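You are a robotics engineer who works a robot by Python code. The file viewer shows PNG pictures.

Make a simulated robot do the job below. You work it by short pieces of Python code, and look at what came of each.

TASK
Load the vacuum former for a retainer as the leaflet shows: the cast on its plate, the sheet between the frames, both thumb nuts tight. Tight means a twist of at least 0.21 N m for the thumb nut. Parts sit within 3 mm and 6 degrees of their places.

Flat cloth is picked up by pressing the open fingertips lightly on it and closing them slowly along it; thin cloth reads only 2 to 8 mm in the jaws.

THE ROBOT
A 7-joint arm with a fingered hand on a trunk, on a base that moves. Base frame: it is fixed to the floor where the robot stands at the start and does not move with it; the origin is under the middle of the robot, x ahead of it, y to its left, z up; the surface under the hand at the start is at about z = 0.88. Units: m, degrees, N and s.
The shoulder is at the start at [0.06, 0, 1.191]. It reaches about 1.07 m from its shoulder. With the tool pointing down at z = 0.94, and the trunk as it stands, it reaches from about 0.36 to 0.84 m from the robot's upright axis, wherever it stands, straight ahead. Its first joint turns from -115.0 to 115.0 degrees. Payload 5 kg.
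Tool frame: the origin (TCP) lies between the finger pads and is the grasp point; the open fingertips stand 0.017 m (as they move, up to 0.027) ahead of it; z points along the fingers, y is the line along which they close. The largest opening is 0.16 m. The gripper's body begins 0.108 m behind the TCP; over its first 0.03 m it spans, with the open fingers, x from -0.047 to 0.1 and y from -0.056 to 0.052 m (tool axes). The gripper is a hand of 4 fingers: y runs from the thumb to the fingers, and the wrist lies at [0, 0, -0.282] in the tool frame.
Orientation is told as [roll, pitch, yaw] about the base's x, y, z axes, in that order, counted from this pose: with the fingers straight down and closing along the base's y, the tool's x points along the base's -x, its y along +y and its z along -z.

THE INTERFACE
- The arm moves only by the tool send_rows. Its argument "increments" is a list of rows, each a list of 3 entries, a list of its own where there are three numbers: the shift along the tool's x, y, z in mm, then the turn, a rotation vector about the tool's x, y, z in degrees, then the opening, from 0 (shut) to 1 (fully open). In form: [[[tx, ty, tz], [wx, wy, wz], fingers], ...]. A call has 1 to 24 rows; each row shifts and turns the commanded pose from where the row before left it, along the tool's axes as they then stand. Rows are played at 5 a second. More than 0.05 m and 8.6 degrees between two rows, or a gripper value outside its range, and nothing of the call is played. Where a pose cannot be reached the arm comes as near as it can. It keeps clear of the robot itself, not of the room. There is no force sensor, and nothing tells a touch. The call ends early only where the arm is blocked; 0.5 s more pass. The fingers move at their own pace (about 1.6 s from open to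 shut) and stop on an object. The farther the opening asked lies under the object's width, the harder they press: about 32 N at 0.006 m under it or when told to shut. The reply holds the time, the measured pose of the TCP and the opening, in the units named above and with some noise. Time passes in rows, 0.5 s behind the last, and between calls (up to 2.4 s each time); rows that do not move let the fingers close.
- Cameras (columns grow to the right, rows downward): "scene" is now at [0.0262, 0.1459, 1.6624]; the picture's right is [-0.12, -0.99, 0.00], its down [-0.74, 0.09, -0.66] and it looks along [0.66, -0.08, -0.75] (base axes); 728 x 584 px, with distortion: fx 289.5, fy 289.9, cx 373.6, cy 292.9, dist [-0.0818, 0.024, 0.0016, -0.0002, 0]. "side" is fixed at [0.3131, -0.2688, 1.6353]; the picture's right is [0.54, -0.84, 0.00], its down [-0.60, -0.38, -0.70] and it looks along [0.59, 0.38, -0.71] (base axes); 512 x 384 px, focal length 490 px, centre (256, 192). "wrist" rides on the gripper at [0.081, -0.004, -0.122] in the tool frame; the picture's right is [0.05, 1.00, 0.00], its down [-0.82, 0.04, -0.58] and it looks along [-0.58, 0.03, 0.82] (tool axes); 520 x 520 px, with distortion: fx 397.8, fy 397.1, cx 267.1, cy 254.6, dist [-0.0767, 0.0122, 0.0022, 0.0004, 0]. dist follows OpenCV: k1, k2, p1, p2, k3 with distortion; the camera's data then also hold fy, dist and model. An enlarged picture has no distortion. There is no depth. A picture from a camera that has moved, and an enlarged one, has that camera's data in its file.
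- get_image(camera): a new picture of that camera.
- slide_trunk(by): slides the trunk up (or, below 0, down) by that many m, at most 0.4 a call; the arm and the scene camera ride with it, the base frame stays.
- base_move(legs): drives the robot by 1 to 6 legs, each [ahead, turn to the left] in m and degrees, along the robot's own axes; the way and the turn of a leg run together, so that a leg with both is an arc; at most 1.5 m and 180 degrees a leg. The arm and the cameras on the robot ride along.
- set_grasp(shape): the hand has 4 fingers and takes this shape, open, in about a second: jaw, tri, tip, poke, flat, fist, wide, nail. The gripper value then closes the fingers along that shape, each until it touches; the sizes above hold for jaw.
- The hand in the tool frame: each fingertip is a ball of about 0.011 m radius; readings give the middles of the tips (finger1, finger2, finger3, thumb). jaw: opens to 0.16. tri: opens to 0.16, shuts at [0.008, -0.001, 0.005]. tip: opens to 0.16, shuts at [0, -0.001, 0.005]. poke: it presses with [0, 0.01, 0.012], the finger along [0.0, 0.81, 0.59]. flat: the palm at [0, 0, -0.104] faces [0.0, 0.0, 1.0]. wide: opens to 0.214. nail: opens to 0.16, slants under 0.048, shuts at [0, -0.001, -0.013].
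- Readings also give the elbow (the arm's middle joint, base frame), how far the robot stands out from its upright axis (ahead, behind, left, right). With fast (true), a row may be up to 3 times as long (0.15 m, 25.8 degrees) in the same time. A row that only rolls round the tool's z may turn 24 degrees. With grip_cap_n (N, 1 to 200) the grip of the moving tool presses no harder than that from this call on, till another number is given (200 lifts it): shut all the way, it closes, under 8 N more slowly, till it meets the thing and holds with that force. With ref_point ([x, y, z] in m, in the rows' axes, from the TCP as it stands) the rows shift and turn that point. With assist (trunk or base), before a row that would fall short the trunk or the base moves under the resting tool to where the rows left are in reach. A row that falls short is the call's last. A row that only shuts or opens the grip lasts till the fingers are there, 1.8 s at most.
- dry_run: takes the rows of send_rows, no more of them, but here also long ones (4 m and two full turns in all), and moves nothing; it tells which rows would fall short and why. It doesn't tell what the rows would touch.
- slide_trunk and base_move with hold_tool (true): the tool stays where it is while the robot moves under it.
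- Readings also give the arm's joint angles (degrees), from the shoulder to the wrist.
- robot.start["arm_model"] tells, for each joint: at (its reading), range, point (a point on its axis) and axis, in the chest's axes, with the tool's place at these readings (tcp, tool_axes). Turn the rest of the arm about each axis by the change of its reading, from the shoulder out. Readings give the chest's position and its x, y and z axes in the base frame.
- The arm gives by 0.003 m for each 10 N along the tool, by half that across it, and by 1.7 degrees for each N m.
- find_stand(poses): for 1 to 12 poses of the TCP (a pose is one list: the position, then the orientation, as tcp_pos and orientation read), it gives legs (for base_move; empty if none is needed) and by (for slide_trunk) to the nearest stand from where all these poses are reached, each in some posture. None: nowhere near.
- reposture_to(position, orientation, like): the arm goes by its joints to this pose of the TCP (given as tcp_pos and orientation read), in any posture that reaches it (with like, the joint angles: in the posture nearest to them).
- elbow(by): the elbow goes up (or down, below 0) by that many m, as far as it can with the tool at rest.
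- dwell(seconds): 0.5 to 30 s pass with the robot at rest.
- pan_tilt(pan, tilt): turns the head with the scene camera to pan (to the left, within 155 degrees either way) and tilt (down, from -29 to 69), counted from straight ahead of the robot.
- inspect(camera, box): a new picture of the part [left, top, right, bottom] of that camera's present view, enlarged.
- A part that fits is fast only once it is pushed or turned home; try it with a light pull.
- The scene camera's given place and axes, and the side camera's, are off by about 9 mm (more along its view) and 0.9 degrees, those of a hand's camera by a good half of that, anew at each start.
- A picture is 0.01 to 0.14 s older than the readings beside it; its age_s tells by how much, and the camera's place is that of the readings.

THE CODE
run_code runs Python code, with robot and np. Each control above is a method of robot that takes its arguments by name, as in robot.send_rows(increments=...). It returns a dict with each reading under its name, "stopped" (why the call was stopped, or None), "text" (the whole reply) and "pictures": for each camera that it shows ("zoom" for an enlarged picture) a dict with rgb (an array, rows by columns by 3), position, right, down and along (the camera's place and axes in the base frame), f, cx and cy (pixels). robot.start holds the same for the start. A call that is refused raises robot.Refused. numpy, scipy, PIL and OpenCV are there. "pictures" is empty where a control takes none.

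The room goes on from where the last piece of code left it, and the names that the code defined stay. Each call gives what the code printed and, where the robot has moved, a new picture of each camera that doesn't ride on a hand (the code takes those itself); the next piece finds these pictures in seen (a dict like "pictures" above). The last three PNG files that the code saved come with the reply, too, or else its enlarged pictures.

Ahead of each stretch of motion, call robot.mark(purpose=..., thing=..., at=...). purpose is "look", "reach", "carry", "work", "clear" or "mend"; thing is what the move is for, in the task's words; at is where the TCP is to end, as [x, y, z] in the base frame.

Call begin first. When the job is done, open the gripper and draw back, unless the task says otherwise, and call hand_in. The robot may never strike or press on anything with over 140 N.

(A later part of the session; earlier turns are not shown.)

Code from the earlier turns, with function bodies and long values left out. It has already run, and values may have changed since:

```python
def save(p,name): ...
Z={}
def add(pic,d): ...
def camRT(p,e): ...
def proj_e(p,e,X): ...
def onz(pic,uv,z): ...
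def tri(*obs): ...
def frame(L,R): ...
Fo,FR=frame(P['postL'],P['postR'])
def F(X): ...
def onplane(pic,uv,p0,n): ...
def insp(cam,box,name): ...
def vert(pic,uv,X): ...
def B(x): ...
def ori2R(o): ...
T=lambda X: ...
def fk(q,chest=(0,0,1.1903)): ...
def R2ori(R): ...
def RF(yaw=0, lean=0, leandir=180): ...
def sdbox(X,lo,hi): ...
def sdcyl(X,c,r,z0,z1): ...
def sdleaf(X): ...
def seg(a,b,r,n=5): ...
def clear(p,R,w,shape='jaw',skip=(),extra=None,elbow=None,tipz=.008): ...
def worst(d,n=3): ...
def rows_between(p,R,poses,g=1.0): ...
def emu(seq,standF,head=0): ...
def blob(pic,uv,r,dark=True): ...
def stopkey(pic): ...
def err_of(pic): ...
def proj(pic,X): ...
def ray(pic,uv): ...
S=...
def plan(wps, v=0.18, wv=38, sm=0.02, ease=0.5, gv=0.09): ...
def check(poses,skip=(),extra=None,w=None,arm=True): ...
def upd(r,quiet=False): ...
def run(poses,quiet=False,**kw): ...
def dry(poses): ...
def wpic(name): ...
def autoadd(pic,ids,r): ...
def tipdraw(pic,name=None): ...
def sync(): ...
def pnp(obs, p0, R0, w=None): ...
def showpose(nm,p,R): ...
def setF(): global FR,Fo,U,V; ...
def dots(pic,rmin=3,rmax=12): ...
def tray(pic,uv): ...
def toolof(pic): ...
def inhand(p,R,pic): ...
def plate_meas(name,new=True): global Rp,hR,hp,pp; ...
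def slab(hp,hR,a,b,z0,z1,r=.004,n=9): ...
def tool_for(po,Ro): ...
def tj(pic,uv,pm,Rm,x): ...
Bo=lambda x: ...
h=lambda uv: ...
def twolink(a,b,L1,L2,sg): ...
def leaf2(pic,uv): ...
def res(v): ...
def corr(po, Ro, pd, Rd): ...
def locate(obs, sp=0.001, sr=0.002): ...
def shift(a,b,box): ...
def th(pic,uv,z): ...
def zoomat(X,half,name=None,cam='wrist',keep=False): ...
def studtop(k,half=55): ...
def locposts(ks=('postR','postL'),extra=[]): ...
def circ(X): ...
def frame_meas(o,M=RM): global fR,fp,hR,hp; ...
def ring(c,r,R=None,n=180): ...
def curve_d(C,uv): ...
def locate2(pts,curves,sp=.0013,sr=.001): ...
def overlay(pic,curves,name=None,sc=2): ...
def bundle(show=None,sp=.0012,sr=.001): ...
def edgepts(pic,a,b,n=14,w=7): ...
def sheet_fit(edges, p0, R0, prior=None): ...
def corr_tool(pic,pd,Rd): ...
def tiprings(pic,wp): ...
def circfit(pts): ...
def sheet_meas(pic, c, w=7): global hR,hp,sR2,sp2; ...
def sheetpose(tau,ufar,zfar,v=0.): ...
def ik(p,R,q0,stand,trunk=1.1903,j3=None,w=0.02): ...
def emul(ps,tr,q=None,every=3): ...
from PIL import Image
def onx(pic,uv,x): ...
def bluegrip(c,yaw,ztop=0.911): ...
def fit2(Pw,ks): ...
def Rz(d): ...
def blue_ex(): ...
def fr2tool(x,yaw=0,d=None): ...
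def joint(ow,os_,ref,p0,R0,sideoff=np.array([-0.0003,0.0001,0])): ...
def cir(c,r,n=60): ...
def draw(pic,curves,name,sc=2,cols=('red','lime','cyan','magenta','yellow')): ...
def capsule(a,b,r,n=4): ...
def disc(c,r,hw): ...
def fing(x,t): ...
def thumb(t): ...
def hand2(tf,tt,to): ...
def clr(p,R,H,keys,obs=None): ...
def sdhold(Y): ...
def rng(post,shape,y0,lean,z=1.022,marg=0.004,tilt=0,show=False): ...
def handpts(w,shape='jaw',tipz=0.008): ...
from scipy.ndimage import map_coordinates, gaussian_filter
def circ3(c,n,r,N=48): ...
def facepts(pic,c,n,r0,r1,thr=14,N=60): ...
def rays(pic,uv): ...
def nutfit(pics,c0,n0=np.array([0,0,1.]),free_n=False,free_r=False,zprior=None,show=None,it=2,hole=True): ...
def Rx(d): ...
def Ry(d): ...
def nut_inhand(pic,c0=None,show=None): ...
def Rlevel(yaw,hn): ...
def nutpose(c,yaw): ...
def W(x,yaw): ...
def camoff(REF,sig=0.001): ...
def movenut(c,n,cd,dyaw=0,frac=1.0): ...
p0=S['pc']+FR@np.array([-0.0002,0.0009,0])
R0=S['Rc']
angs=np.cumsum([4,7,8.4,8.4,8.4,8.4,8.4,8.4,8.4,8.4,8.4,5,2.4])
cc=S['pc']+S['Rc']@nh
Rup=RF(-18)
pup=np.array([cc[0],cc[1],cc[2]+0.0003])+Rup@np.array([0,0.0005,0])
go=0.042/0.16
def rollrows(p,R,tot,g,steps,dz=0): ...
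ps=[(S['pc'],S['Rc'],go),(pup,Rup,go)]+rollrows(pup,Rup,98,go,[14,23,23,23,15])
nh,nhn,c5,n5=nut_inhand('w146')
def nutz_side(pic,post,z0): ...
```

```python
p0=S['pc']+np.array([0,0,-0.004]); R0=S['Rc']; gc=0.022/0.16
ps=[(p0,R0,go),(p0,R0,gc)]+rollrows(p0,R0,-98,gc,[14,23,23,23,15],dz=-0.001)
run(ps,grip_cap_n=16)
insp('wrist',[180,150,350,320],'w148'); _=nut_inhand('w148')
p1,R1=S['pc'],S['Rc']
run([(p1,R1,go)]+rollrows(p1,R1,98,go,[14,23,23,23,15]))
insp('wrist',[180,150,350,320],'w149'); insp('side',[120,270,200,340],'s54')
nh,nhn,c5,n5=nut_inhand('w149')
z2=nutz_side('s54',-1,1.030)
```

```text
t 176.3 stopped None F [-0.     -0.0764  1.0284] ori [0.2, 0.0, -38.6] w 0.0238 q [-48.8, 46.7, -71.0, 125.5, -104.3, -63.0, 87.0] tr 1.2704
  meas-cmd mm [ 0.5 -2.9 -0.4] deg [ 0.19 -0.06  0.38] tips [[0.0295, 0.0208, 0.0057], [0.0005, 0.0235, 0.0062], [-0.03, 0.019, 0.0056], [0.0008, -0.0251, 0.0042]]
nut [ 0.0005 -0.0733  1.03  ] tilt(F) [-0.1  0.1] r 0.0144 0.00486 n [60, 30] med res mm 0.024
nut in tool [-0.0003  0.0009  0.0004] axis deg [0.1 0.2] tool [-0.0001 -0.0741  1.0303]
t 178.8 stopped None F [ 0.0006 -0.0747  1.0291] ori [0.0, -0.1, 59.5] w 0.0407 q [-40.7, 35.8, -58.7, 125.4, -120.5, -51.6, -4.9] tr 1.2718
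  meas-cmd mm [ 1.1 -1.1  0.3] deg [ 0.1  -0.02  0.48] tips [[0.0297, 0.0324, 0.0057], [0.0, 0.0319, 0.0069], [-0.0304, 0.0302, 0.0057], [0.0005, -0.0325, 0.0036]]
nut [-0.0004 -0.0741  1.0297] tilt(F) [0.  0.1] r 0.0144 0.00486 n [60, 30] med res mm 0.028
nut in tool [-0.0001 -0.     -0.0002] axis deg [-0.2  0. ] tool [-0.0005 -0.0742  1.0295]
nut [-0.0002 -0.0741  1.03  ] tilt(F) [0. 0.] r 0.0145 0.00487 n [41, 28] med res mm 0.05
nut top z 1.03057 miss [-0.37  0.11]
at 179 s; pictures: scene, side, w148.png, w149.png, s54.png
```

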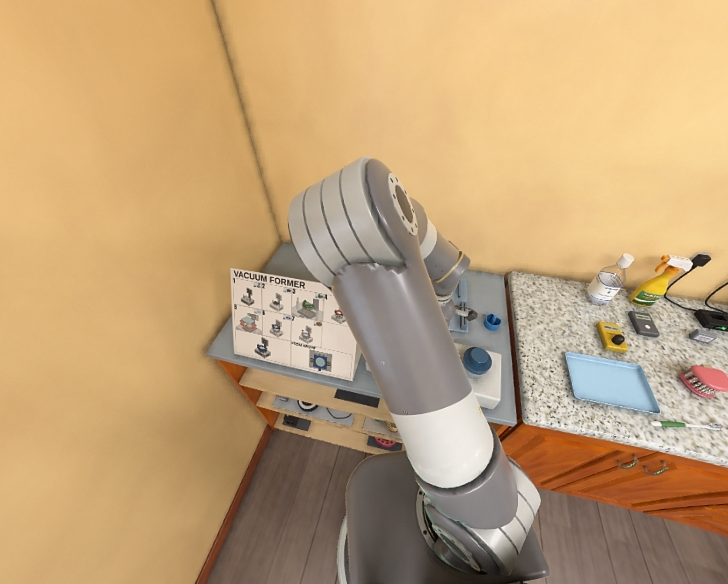

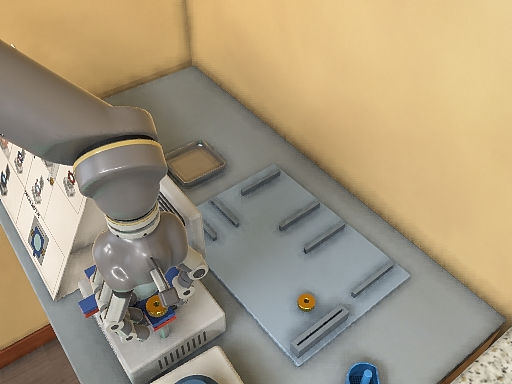

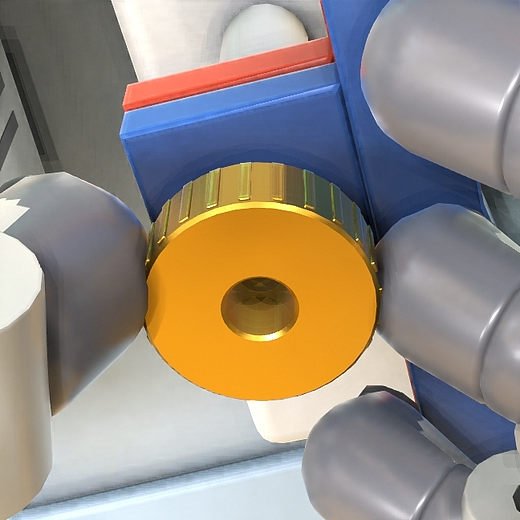

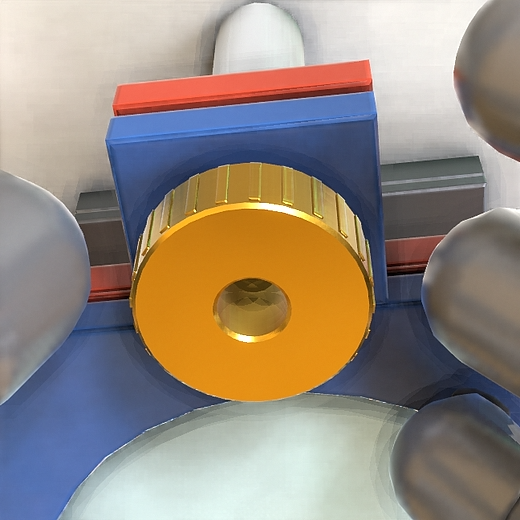

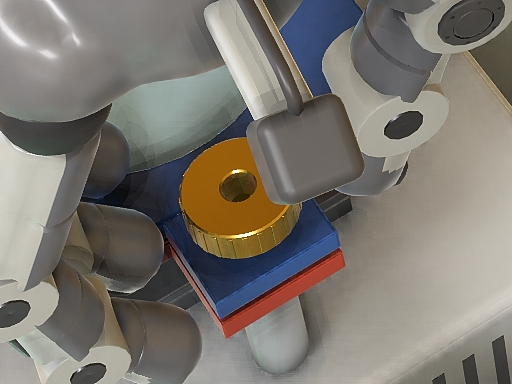

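```python
p0=S['pc'].copy(); R0=S['Rc'].copy(); yv=R0[:,1]
ws=[0.058,0.075,0.092,0.108,0.11,0.11]; sh=[0.003,0.010,0.018,0.026,0.032,0.0345]
ps=[(p0+yv*s,R0,w/0.16) for w,s in zip(ws,sh)]
check(ps,skip=['red','cast','plate','nutF','holder'])
run(ps)
wpic('w150')
nh=nh-np.array([0,0.0345,0]); a,Ra=toolof('w150'); uv=np.ravel(proj('w150',a+Ra@nh)); print(uv)
insp('wrist',[int(uv[0]-75),int(uv[1]-85),int(uv[0]+85),int(uv[1]+75)],'w151')
nh,nhn,c5,n5=nut_inhand('w151')
```

```text
6 rows; clear blue:6 heater:11 postR:16 coil:23 column:58 | ik err 0.0 [ -46.   33.  -61.  131. -122.  -48.   -4.]
t 180.5 stopped None F [-0.0337 -0.0691  1.0275] ori [0.1, -0.1, 59.2] w 0.1072 q [-46.0, 32.8, -60.8, 130.9, -121.6, -48.3, -4.6] tr 1.2718
  meas-cmd mm [ 0.8 -1.5 -1.3] deg [0.12 0.08 0.18] tips [[0.0302, 0.0668, 0.0061], [-0.0005, 0.0641, 0.0057], [-0.03, 0.0651, 0.0053], [0.0005, -0.0691, 0.0035]]
[169.8539 246.3237]
nut [ 0.0003 -0.076   1.0294] tilt(F) [0.2 0.2] r 0.0144 0.00486 n [60, 30] med res mm 0.023
nut in tool [ 0.0011 -0.0349 -0.001 ] axis deg [-0.3 -0.1] tool [-0.0338 -0.0689  1.0285]
at 180 s; pictures: scene, side, w150.png, w151.png
```

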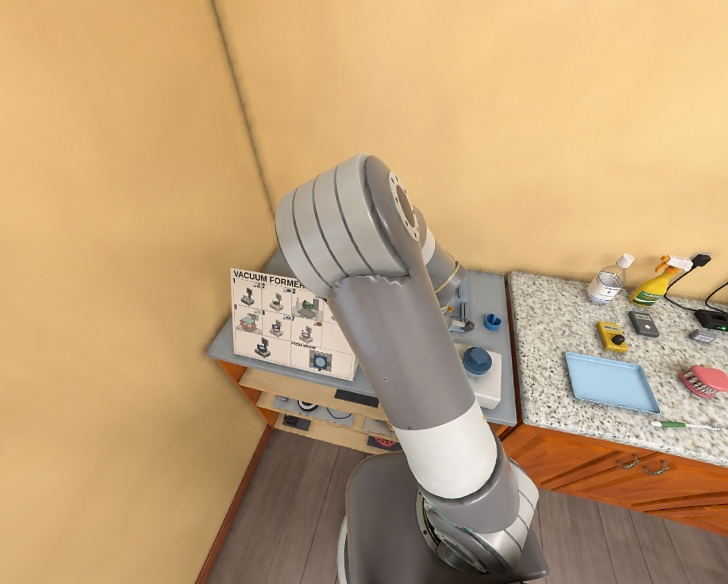

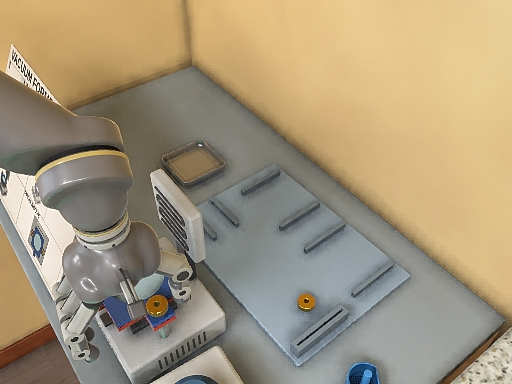

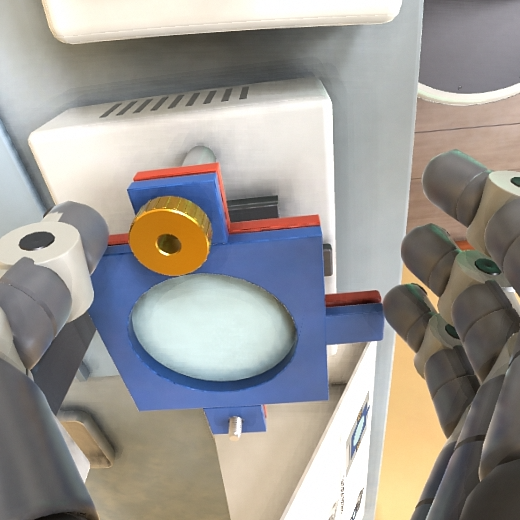

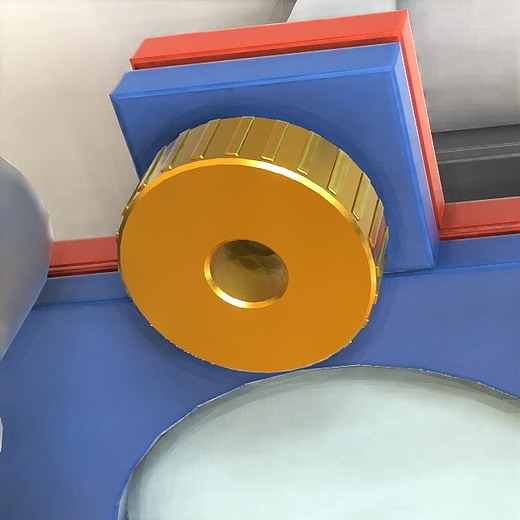

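```python
tip=np.array(S['r']['fingertips'][3]); Rr=S['Rc'].copy()
cc=S['pc']+Rr@nh; print(F(cc))
axR=np.array([-0.0005,-0.0742]); dzc=F(cc)[2]-z2     # commanded z minus true z
def orb(ax,phi,r,zc): return (B([ax[0]+r*np.cos(np.radians(phi)),ax[1]+r*np.sin(np.radians(phi)),zc])-Rr@tip,Rr,S['g'])
t0=F(S['pc']+Rr@tip); phi0=np.degrees(np.arctan2(t0[1]-axR[1],t0[0]-axR[0])); print(t0,phi0,dzc)
ps=[orb(axR,phi0-8,0.031,t0[2]),orb(axR,phi0-25,0.0275,t0[2])]; phi=phi0-25; ztop=z2
for i in range(22):
    phi-=22.5; ztop-=0.00125*1.75*22.5/360
    ps.append(orb(axR,phi,0.0267,max(ztop-0.0045,1.0207)+dzc))
check(ps,skip=['red','cast','plate','nutF','holder'])
run(ps)
insp('side',[120,270,200,340],'s55'); wpic('w152')
z3=nutz_side('s55',-1,ztop); print('advance mm',(z2-z3)*1000,'expected',(z2-ztop)*1000,'phi',phi%360)
```

```text
[-0.0004 -0.0746  1.0298]
[ 0.0335 -0.08    1.0253] -9.764433409810865 -0.000760029126920525
24 rows; clear blue:4 postR:8 heater:25 coil:26 column:55 | ik err 0.0 [ -56.   27.  -66.  141. -124.  -42.   -5.]
t 185.7 stopped None F [-0.0951 -0.0678  1.0268] ori [0.0, 0.0, 59.2] w 0.1093 q [-55.7, 27.3, -66.0, 140.5, -124.1, -42.4, -4.7] tr 1.2718
  meas-cmd mm [-0.4 -1.3  1. ] deg [0.   0.   0.18] tips [[0.0302, 0.0668, 0.0061], [-0.0005, 0.0641, 0.0057], [-0.03, 0.0651, 0.0053], [-0.0001, -0.0665, 0.0036]]
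nut [ 0.0003 -0.0726  1.0276] tilt(F) [0. 0.] r 0.01455 0.00487 n [42, 30] med res mm 0.055
nut top z 1.03058 miss [-0.34  0.1 ]
advance mm -0.006309028852014009 expected 3.0078125000021494 phi 190.23556659018914
at 186 s; pictures: scene, side, s55.png, w152.png
```

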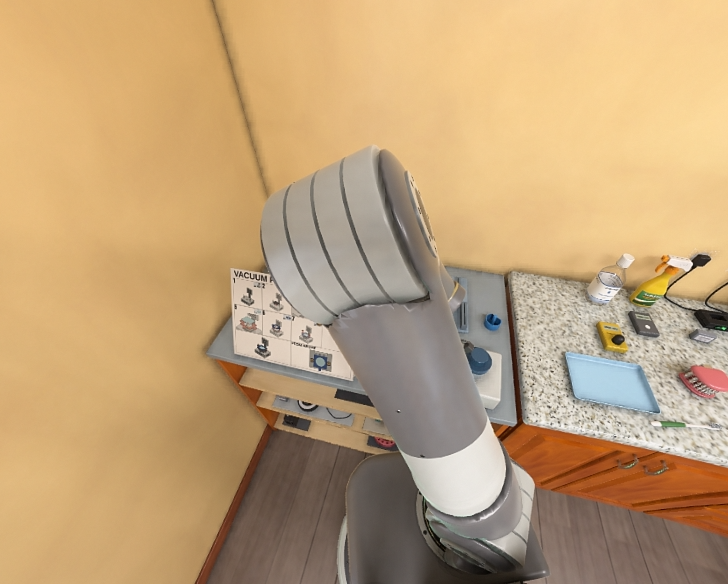

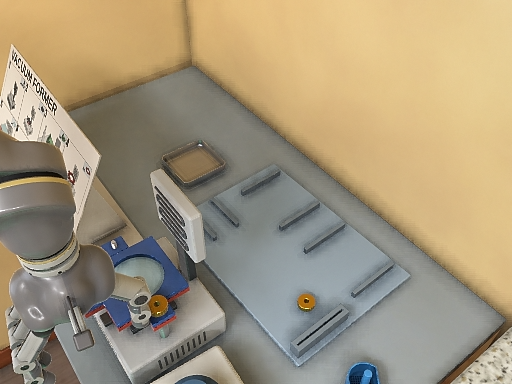

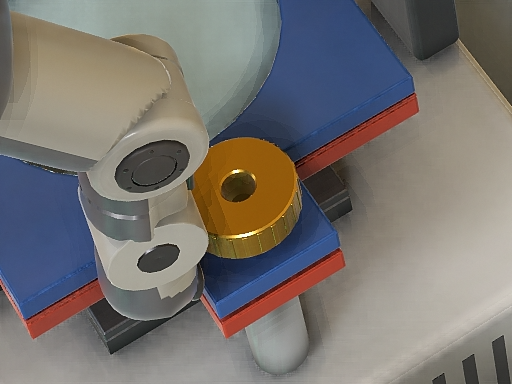

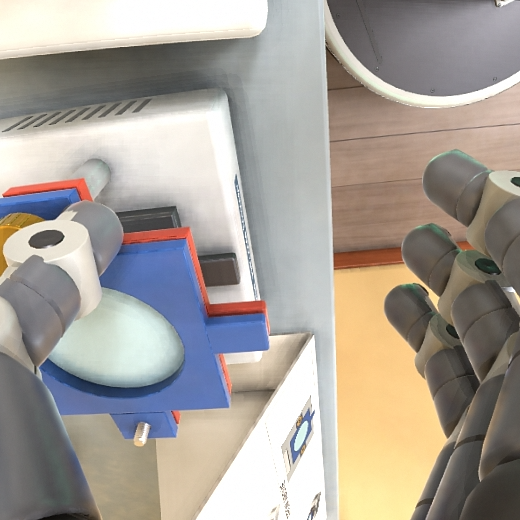

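```python
def ribphase(pic,c,depth=0.006,span=None,show=False):
    """phase (deg, mod 15) of the ribs on the side facing the camera"""
    cam=np.array(Z[pic]['position']); d=cam-c; a0=np.degrees(np.arctan2(d[1],d[0]))
    an=a0+np.arange(*(span or (-45,45)),0.25); im=Z[pic]['rgb'].astype(float).sum(2); prof=0
    for dp in (depth-0.002,depth,depth+0.002):
        X_=np.c_[c[0]+0.015*np.cos(np.radians(an)),c[1]+0.015*np.sin(np.radians(an)),np.full(len(an),c[2]-dp)]
        uv=proj(pic,X_); prof=prof+map_coordinates(im,[uv[:,1],uv[:,0]],order=1)
    return an,prof
import matplotlib
```

```text
Traceback (most recent call last):
  File "code170", line 9, in <module>
    import matplotlib
ModuleNotFoundError: No module named 'matplotlib'
at 186 s; pictures: none, as the robot has not moved
```

```python
ims=[Image.fromarray(Z[k]['rgb']).crop((170,170,310,270)).resize((840,600),Image.LANCZOS) for k in ('s54','s55')]
Image.fromarray(np.vstack([np.array(i) for i in ims])).save('m2.png')
print(S['r']['text'][:1500])
```

```text
time: 185.7
tcp_pos: [0.4612, 0.0929, 1.0268]
orientation: [0.0, 0.0, 59.2]
grip_width: 0.1093
shape: jaw
fingertips: [[0.0302, 0.0668, 0.0061], [-0.0005, 0.0641, 0.0057], [-0.03, 0.0651, 0.0053], [-0.0001, -0.0665, 0.0036]]
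joint angles: [-55.7, 27.3, -66.0, 140.5, -124.1, -42.4, -4.7]
elbow: [0.2648, 0.2614, 1.6085]
joints allow a turn about the tool's z of: [180.0, -190.0]
trunk travel left (down, up): [-0.88, 0.11]
robot x, y, heading: [0.0697, 0.1202, 0.1]
stands out: [0.486, 0.302, 0.345, 0.345]
chest position: [0.068, 0.1207, 1.2718]
chest axes: [[1.0, -0.0015, -0.0001], [0.0015, 1.0, -0.0002], [0.0001, 0.0002, 1.0]]
head pan, tilt: [-7.2, 48.5]
at 186 s; pictures: m2.png
```

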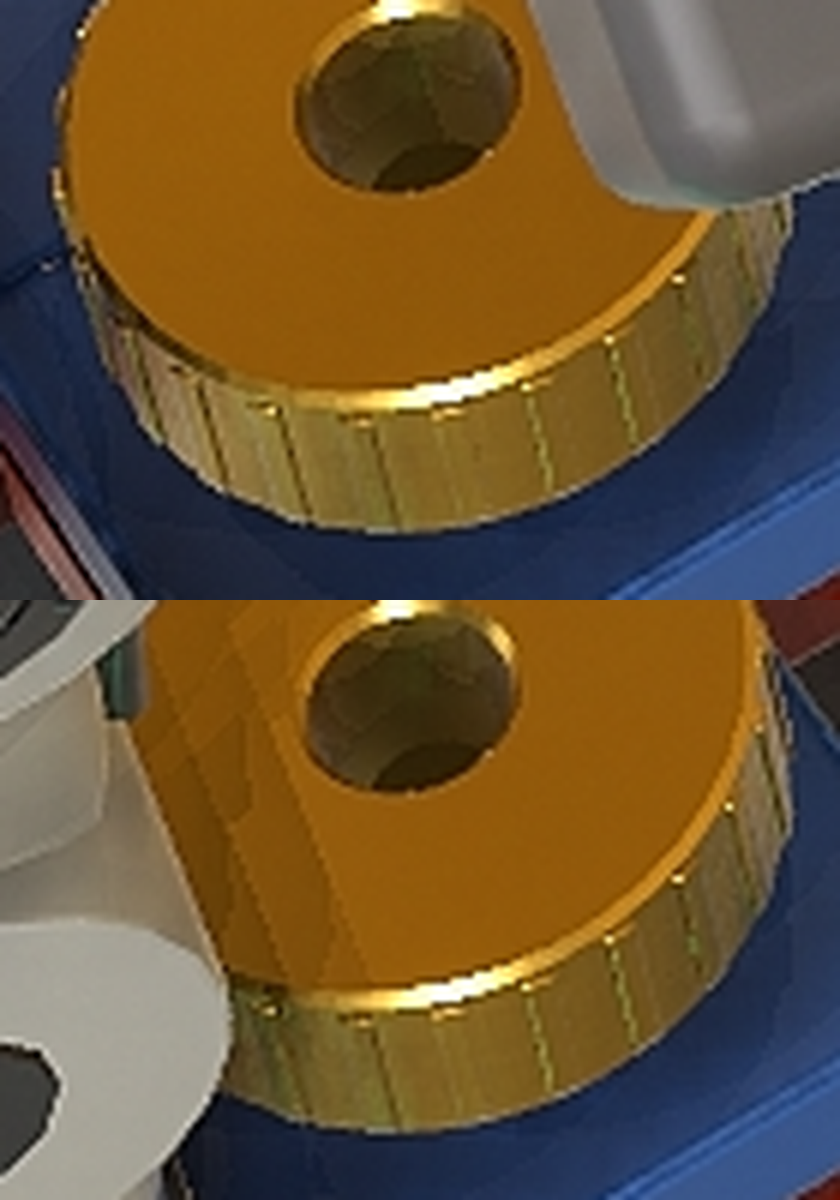

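```python
insp('wrist',[0,160,160,320],'w153')
def sph(pic,c,r,N=90):
    cam=np.array(Z[pic]['position']); d=c-cam; L=np.linalg.norm(d); d/=L
    return circ3(c-d*r*r/L,d,r*np.sqrt(1-(r/L)**2),N)
for pic,tp in (('w153',(0,-0.068,0.0036)),('w151',(0,-0.068,0.0036)),('w149',(0,-0.034,0.0036))):
    a,Ra=toolof(pic); cs=[sph(pic,a+Ra@np.array(tp),0.013),sph(pic,a+Ra@np.array(tp),0.011)]
    if pic=='w149': cs.append(sph(pic,a+Ra@np.array([0,0.032,0.006]),0.011))
    if pic=='w153': cs.append(cir(B([0,-0.0745,1.030]),0.015))
    draw(pic,cs,'o_'+pic)
```

```text
at 186 s; pictures: o_w153.png, o_w151.png, o_w149.png
```

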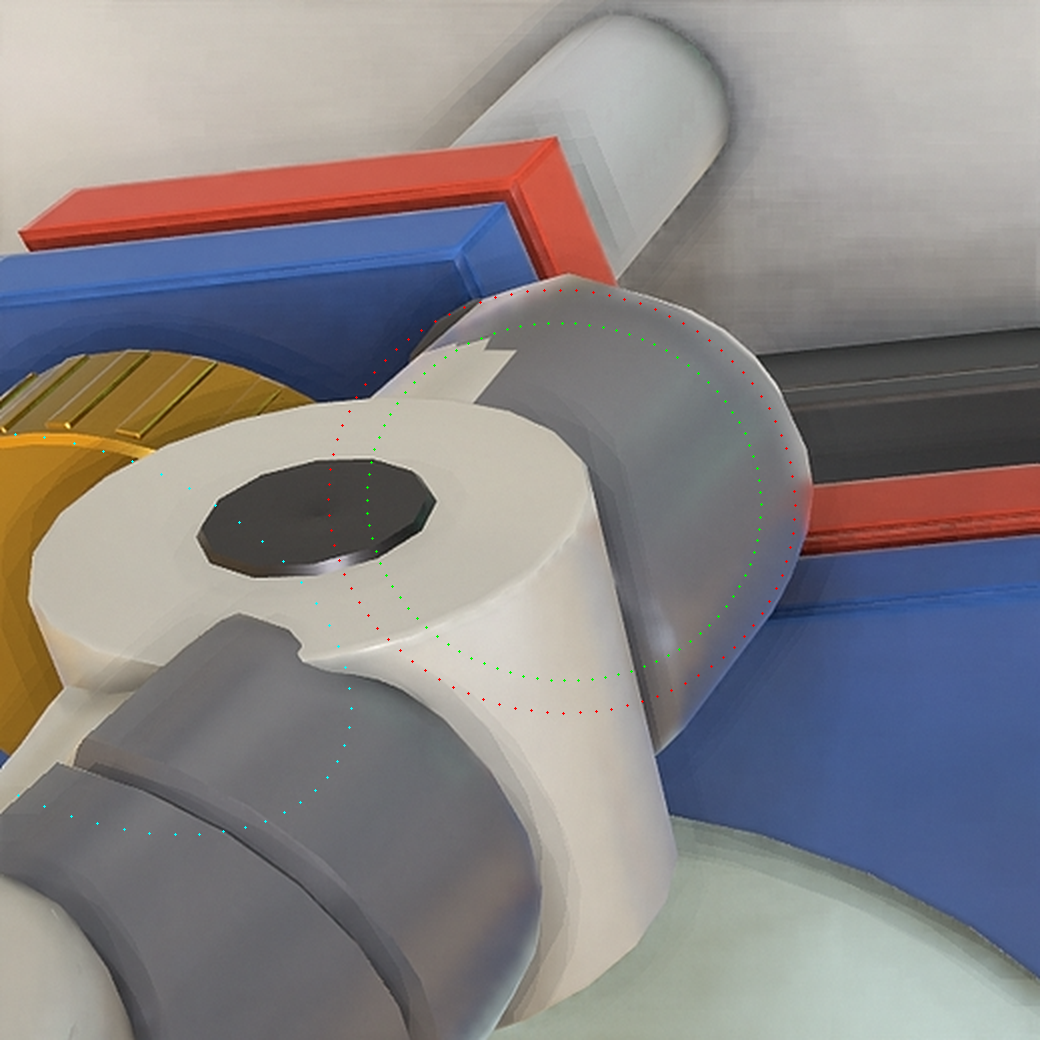

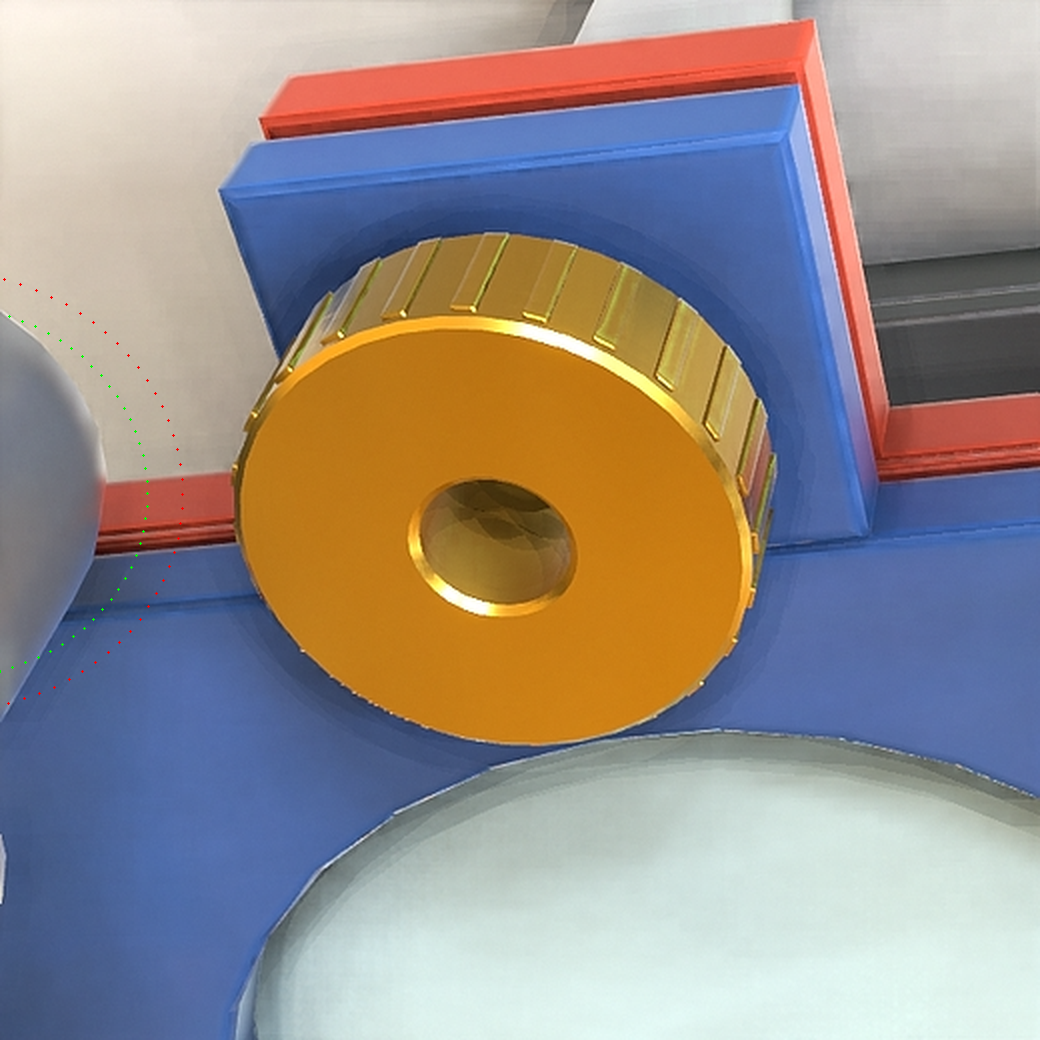

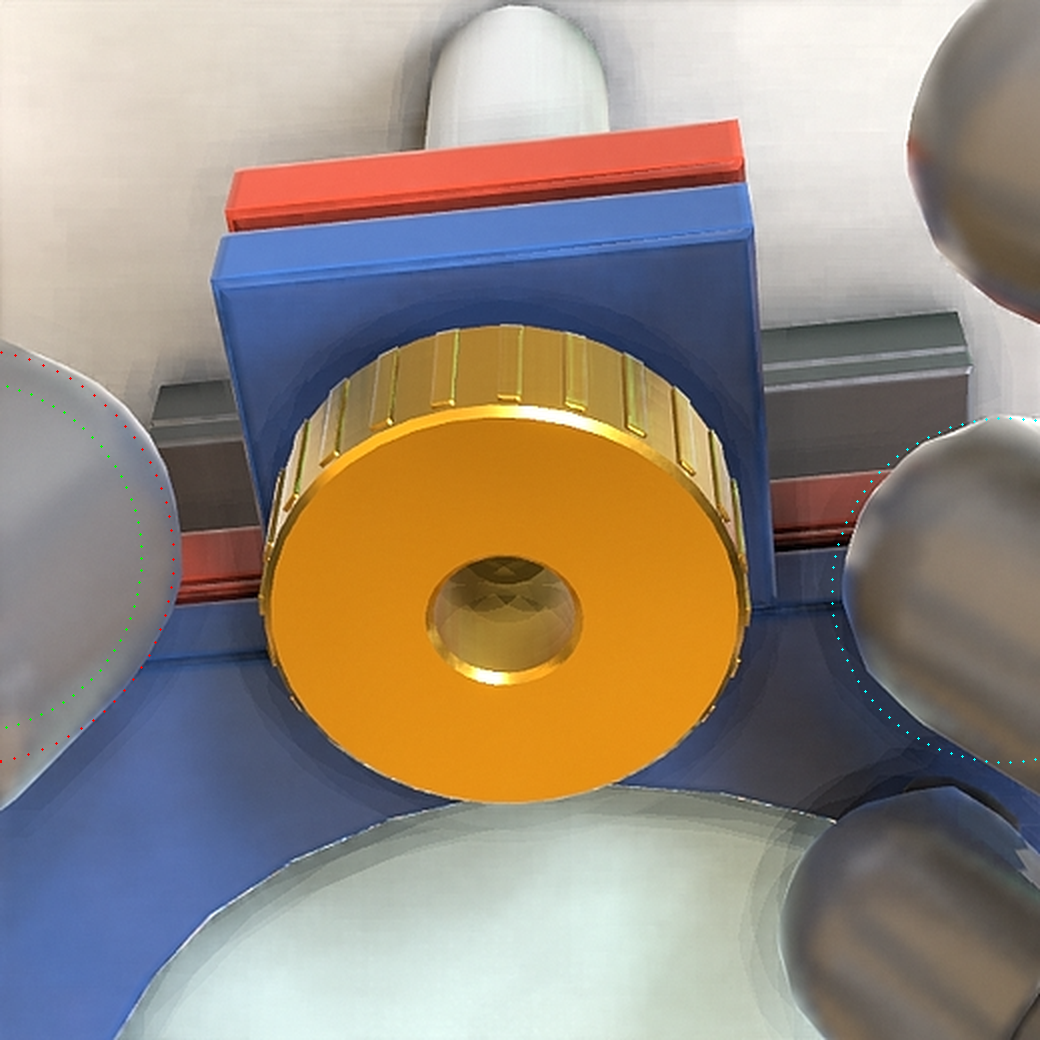

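```python
a,Ra=toolof('w153'); print('thumb now',F(a+Ra@np.array([0,-0.0673,0.0036])))
tip=np.array([0,-0.0675,0.0036])
t0=F(S['pc']+Rr@tip); print(t0)
zc=z2-0.005+dzc
ps=[orb(axR,184,0.0250,t0[2]+0.001),orb(axR,172,0.0237,zc)]
for ph in (155,136,117,98,85,80): ps.append(orb(axR,ph,0.0235,zc))
run(ps)
insp('side',[120,270,200,340],'s56'); insp('wrist',[0,160,160,320],'w154')
z3=nutz_side('s56',-1,z2); print('advance mm',(z2-z3)*1000)
a,Ra=toolof('w154'); draw('w154',[sph('w154',a+Ra@np.array([0,-0.068,0.0036]),0.013),cir(B([0,-0.0745,1.030]),0.015)],'o_w154')
```

```text
thumb now [-0.0293 -0.0773  1.0231]
[-0.0283 -0.0782  1.0222]
t 187.8 stopped None F [-0.063  -0.0389  1.0285] ori [0.4, -0.1, 59.7] w 0.1094 q [-53.6, 30.9, -62.6, 134.1, -122.3, -46.8, -0.8] tr 1.2719
  meas-cmd mm [-0.1  0.5  0.1] deg [0.17 0.38 0.68] tips [[0.0302, 0.0668, 0.0061], [-0.0005, 0.0641, 0.0057], [-0.03, 0.0651, 0.0053], [-0.0007, -0.0717, 0.0047]]
nut [-0.0003 -0.0748  1.0306] tilt(F) [0. 0.] r 0.01447 0.00485 n [55, 30] med res mm 0.069
nut top z 1.03011 miss [-0.36  0.1 ]
advance mm 0.464763478581931
at 188 s; pictures: scene, side, s56.png, w154.png, o_w154.png
```

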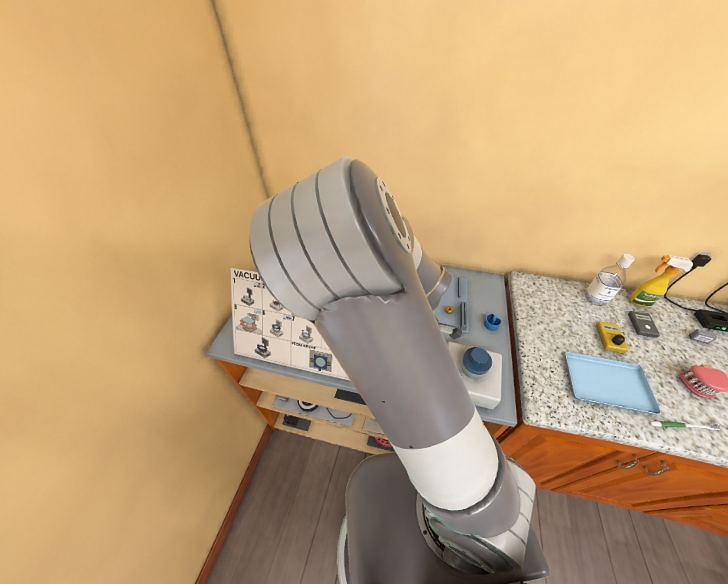

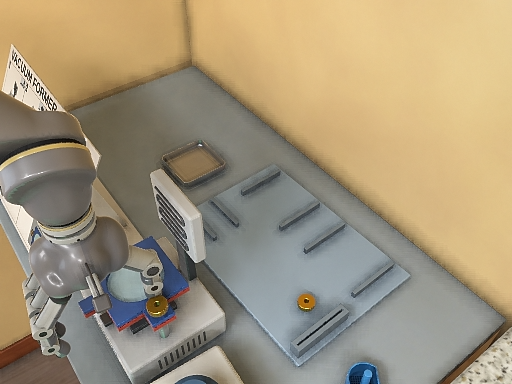

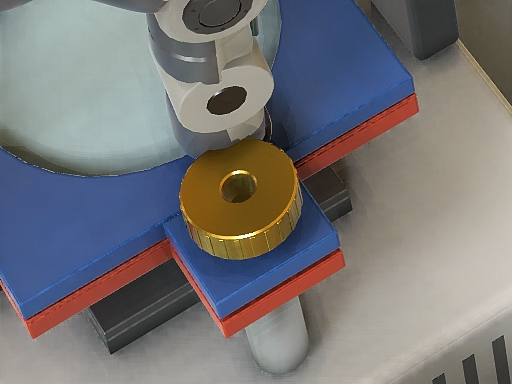

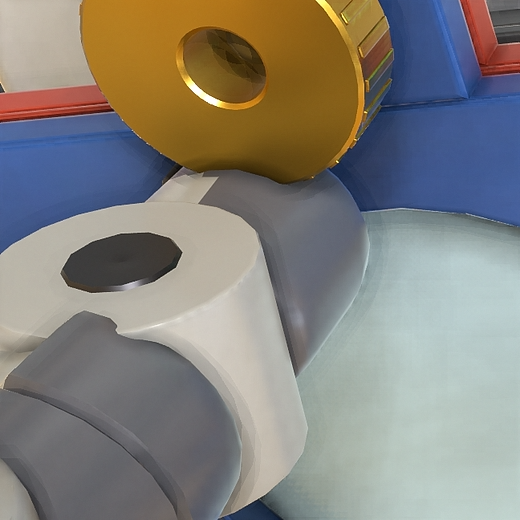

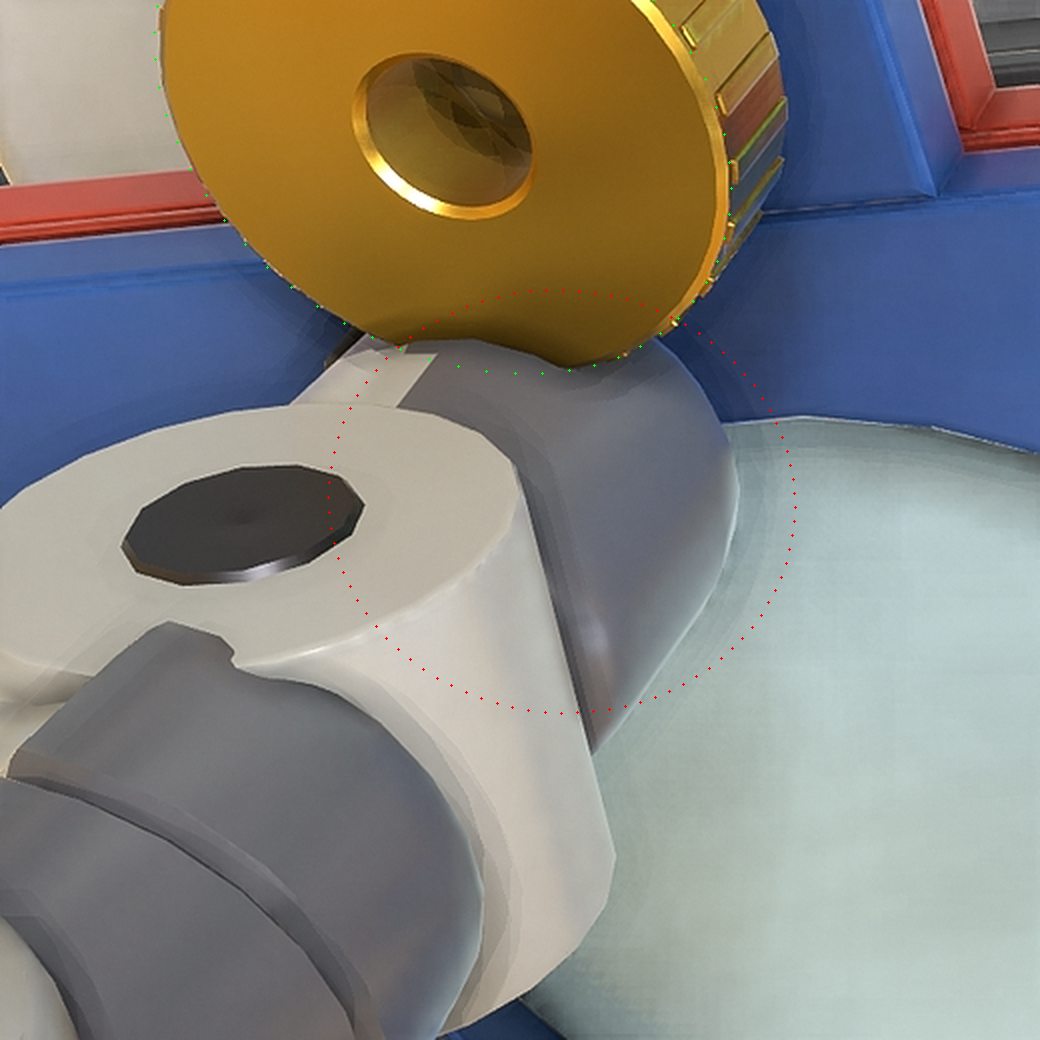

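```python
def orb2(ax,phi,rx,ry,zc,yaw):
    """thumb centre at angle phi round the stud; rx across the hand, ry along its closing line"""
    a=np.radians(phi-yaw); e1=np.array([np.cos(np.radians(yaw)),np.sin(np.radians(yaw))]); e2=np.array([-e1[1],e1[0]])
    q=ax+rx*np.cos(a)*e1+ry*np.sin(a)*e2
    return (B([q[0],q[1],zc])-Rr@tip,Rr,S['g'])
def laps(ax,phi,deg,ztop,yaw,step=22.5,rx=0.0240,ry=0.0215,gain=1.35,zmin=1.0207):
    n=int(round(deg/step)); out=[]
    for i in range(n):
        phi-=deg/n; ztop-=0.00125*gain*deg/n/360
        out.append(orb2(ax,phi,rx,ry,max(ztop-0.0048,zmin)+dzc,yaw))
    return out,phi,ztop
ps,phi,zt=laps(axR,80,360,z3,80)
run(ps)
insp('side',[120,270,200,340],'s57'); insp('wrist',[0,120,200,320],'w155')
z4=nutz_side('s57',-1,zt); print('advance mm',(z3-z4)*1000)
```

```text
t 191.5 stopped None F [-0.063  -0.0385  1.0254] ori [0.3, -0.1, 59.6] w 0.1102 q [-53.5, 31.3, -62.3, 134.1, -121.9, -46.6, -1.0] tr 1.2719
  meas-cmd mm [-0.2  0.3 -1.1] deg [0.15 0.28 0.58] tips [[0.0302, 0.0668, 0.0061], [-0.0005, 0.0641, 0.0057], [-0.03, 0.0651, 0.0053], [-0.0007, -0.0717, 0.0047]]
nut [-0.0001 -0.074   1.0284] tilt(F) [0. 0.] r 0.01449 0.00482 n [55, 30] med res mm 0.084
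nut top z 1.02923 miss [-0.38  0.11]
advance mm 0.8758972662044062
at 191 s; pictures: scene, side, s57.png, w155.png
```

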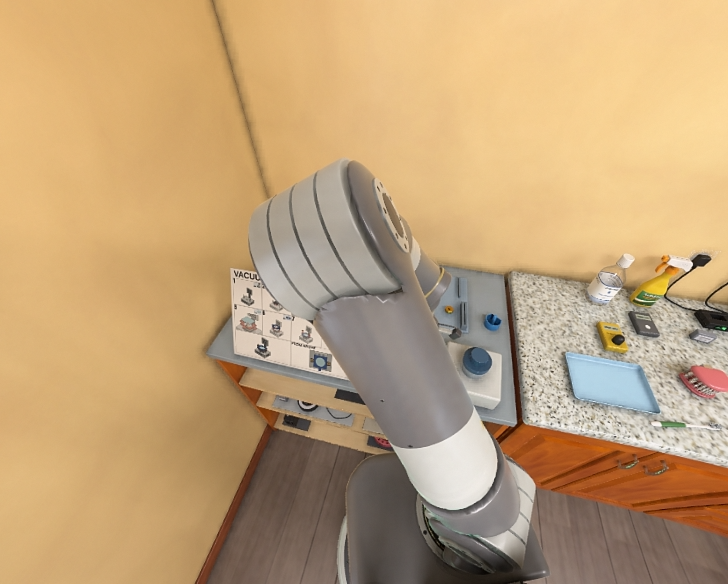

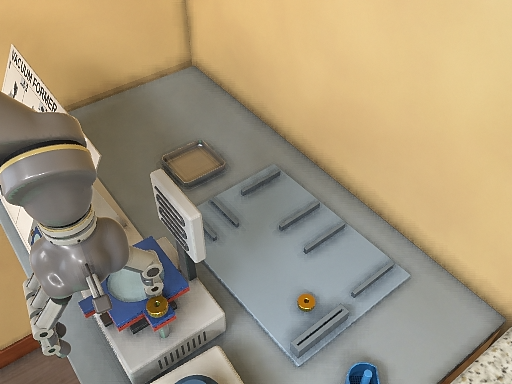

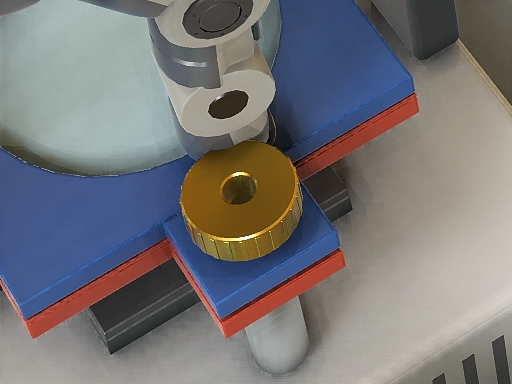

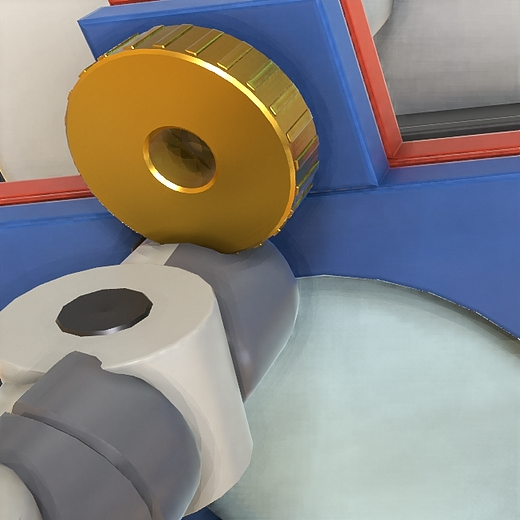

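```python
tip=np.array([0,-0.0717,0.004])
ps,phi,zt=laps(axR,80+10,370,z4,80,step=23.2,rx=0.0240,ry=0.0180)
check(ps,skip=['red','cast','plate','nutF','holder'])
run(ps)
insp('side',[120,270,200,340],'s58'); insp('wrist',[0,120,200,320],'w156')
z5=nutz_side('s58',-1,zt); print('advance mm',(z4-z5)*1000)
```

```text
16 rows; clear postR:-3 blue:3 coil:36 heater:36 pot:62 | ik err 0.0 [ -54.   31.  -63.  135. -122.  -46.   -0.]
t 195.2 stopped None F [-0.0682 -0.0372  1.0252] ori [0.2, -0.1, 59.6] w 0.1101 q [-54.3, 31.0, -62.6, 134.8, -121.8, -46.1, -1.0] tr 1.2719
  meas-cmd mm [-1.2  0.9 -0.7] deg [0.13 0.18 0.58] tips [[0.0302, 0.0668, 0.0061], [-0.0005, 0.0641, 0.0057], [-0.03, 0.0651, 0.0053], [0.0, -0.0704, 0.0041]]
nut [-0.0001 -0.0742  1.0275] tilt(F) [0. 0.] r 0.01448 0.00478 n [55, 30] med res mm 0.056
nut top z 1.02798 miss [-0.34  0.1 ]
advance mm 1.2543570501422074
at 195 s; pictures: scene, side, s58.png, w156.png
```

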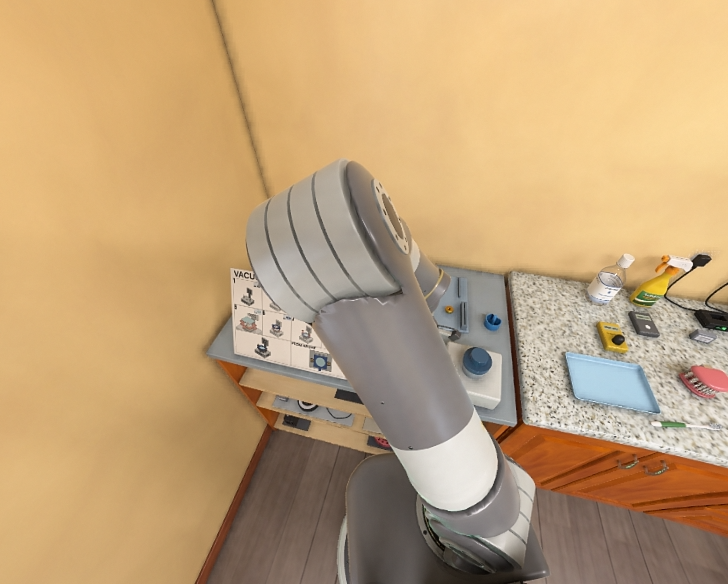

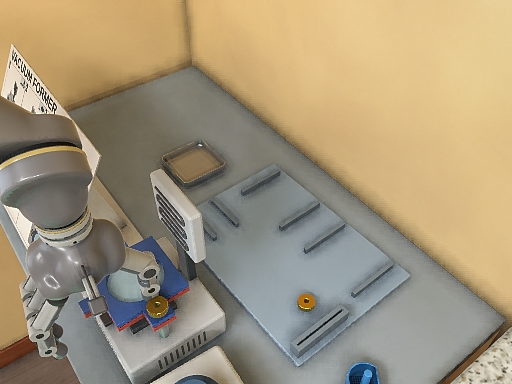

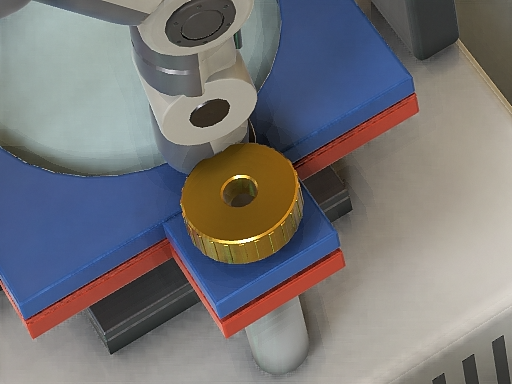

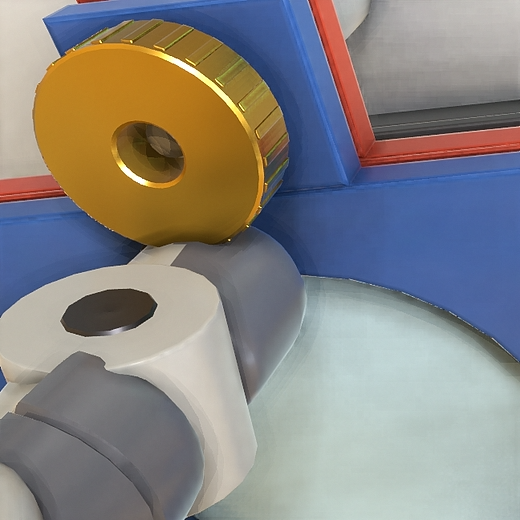

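```python
ps,phi,zt=laps(axR,80,1080,z5,80,step=22.5,rx=0.0238,ry=0.0175,gain=1.0)
run(ps,quiet=False)
insp('side',[120,270,200,340],'s59'); insp('wrist',[0,120,200,320],'w157')
z6=nutz_side('s59',-1,zt); print('advance mm',(z5-z6)*1000)
a,Ra=toolof('w157'); nh=Ra.T@(B([0,-0.0745,z6])-a); nh,nhn,c6,n6=nut_inhand('w157')
```

```text
t 205.8 stopped None F [-0.0716 -0.0538  1.0229] ori [0.0, 1.1, 54.7] w 0.1088 q [-54.6, 32.2, -64.0, 135.5, -121.5, -46.1, 2.5] tr 1.2715
  meas-cmd mm [ -4.6 -15.5  -1. ] deg [-1.08  0.23 -4.32] tips [[0.0302, 0.0668, 0.0061], [-0.0005, 0.0641, 0.0057], [-0.03, 0.0651, 0.0053], [-0.0003, -0.0651, 0.0041]]
nut [ 0.0031 -0.0747  1.0242] tilt(F) [0. 0.] r 0.01227 0.0034 n [9, 4] med res mm 0.048
nut top z 1.02533 miss [ 2.75 -0.81]
advance mm 2.649887082190938
nut [ 0.0108 -0.0699  1.0112] tilt(F) [5.3 6.1] r 0.0144 0.00486 n [8, 5] med res mm 0.016
nut in tool [-0.0043 -0.084   0.0143] axis deg [-6.2 -3.6] tool [-0.0716 -0.0531  1.0256]
at 206 s; pictures: scene, side, s59.png, w157.png
```

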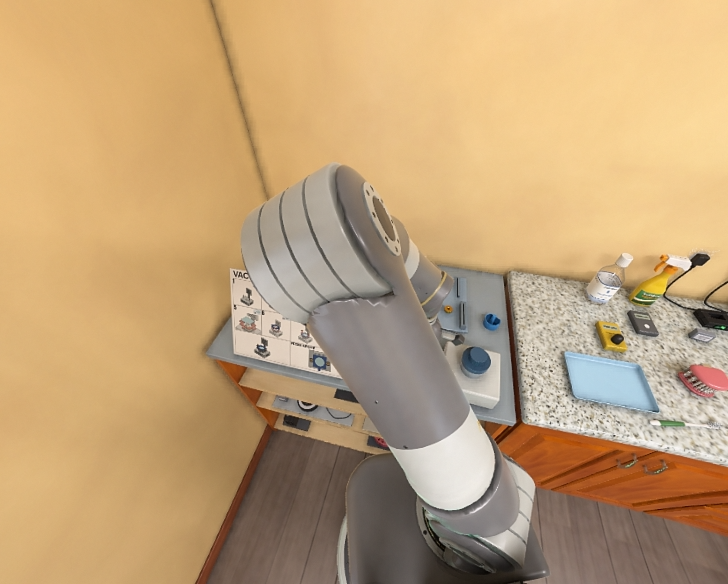

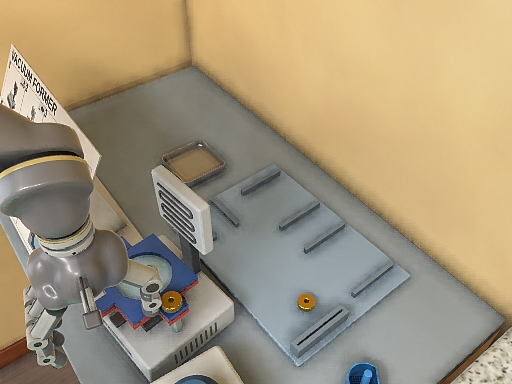

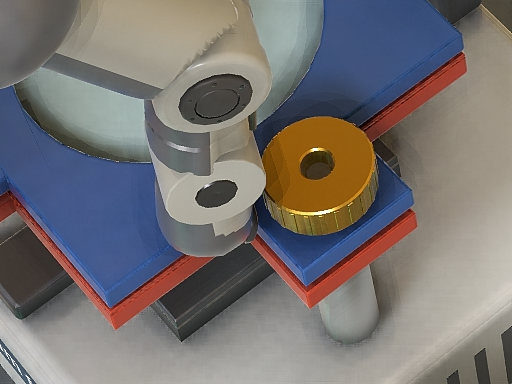

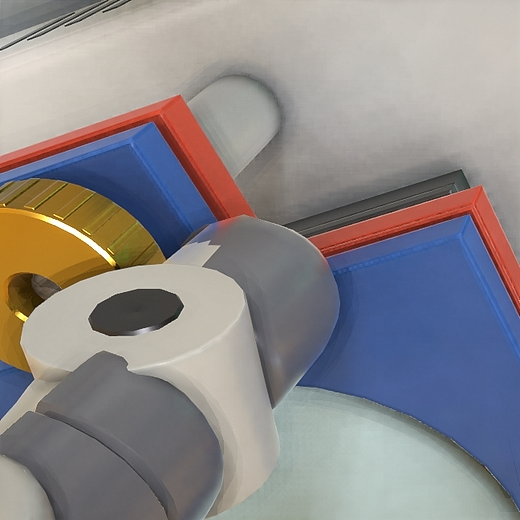

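```python
print(S['r']['text'][:900])
wpic('w158'); insp('side',[60,150,260,380],'s60'); insp('side',[130,275,194,323],'s61')
print(F(S['pc']),F(S['pm']))
```

```text
time: 205.8
tcp_pos: [0.4882, 0.0975, 1.0229]
orientation: [0.0, 1.1, 54.7]
grip_width: 0.1088
shape: jaw
fingertips: [[0.0302, 0.0668, 0.0061], [-0.0005, 0.0641, 0.0057], [-0.03, 0.0651, 0.0053], [-0.0003, -0.0651, 0.0041]]
joint angles: [-54.6, 32.2, -64.0, 135.5, -121.5, -46.1, 2.5]
elbow: [0.2832, 0.2795, 1.5882]
joints allow a turn about the tool's z of: [180.0, -200.0]
trunk travel left (down, up): [-0.88, 0.11]
robot x, y, heading: [0.0695, 0.1202, 0.1]
stands out: [0.51, 0.302, 0.345, 0.345]
chest position: [0.0662, 0.1181, 1.2715]
chest axes: [[1.0, -0.0021, 0.0017], [0.0021, 1.0, 0.0023], [-0.0017, -0.0023, 1.0]]
head pan, tilt: [-7.2, 48.5]
[-0.067  -0.0383  1.0239] [-0.0716 -0.0538  1.0229]
at 206 s; pictures: w158.png, s60.png, s61.png
```

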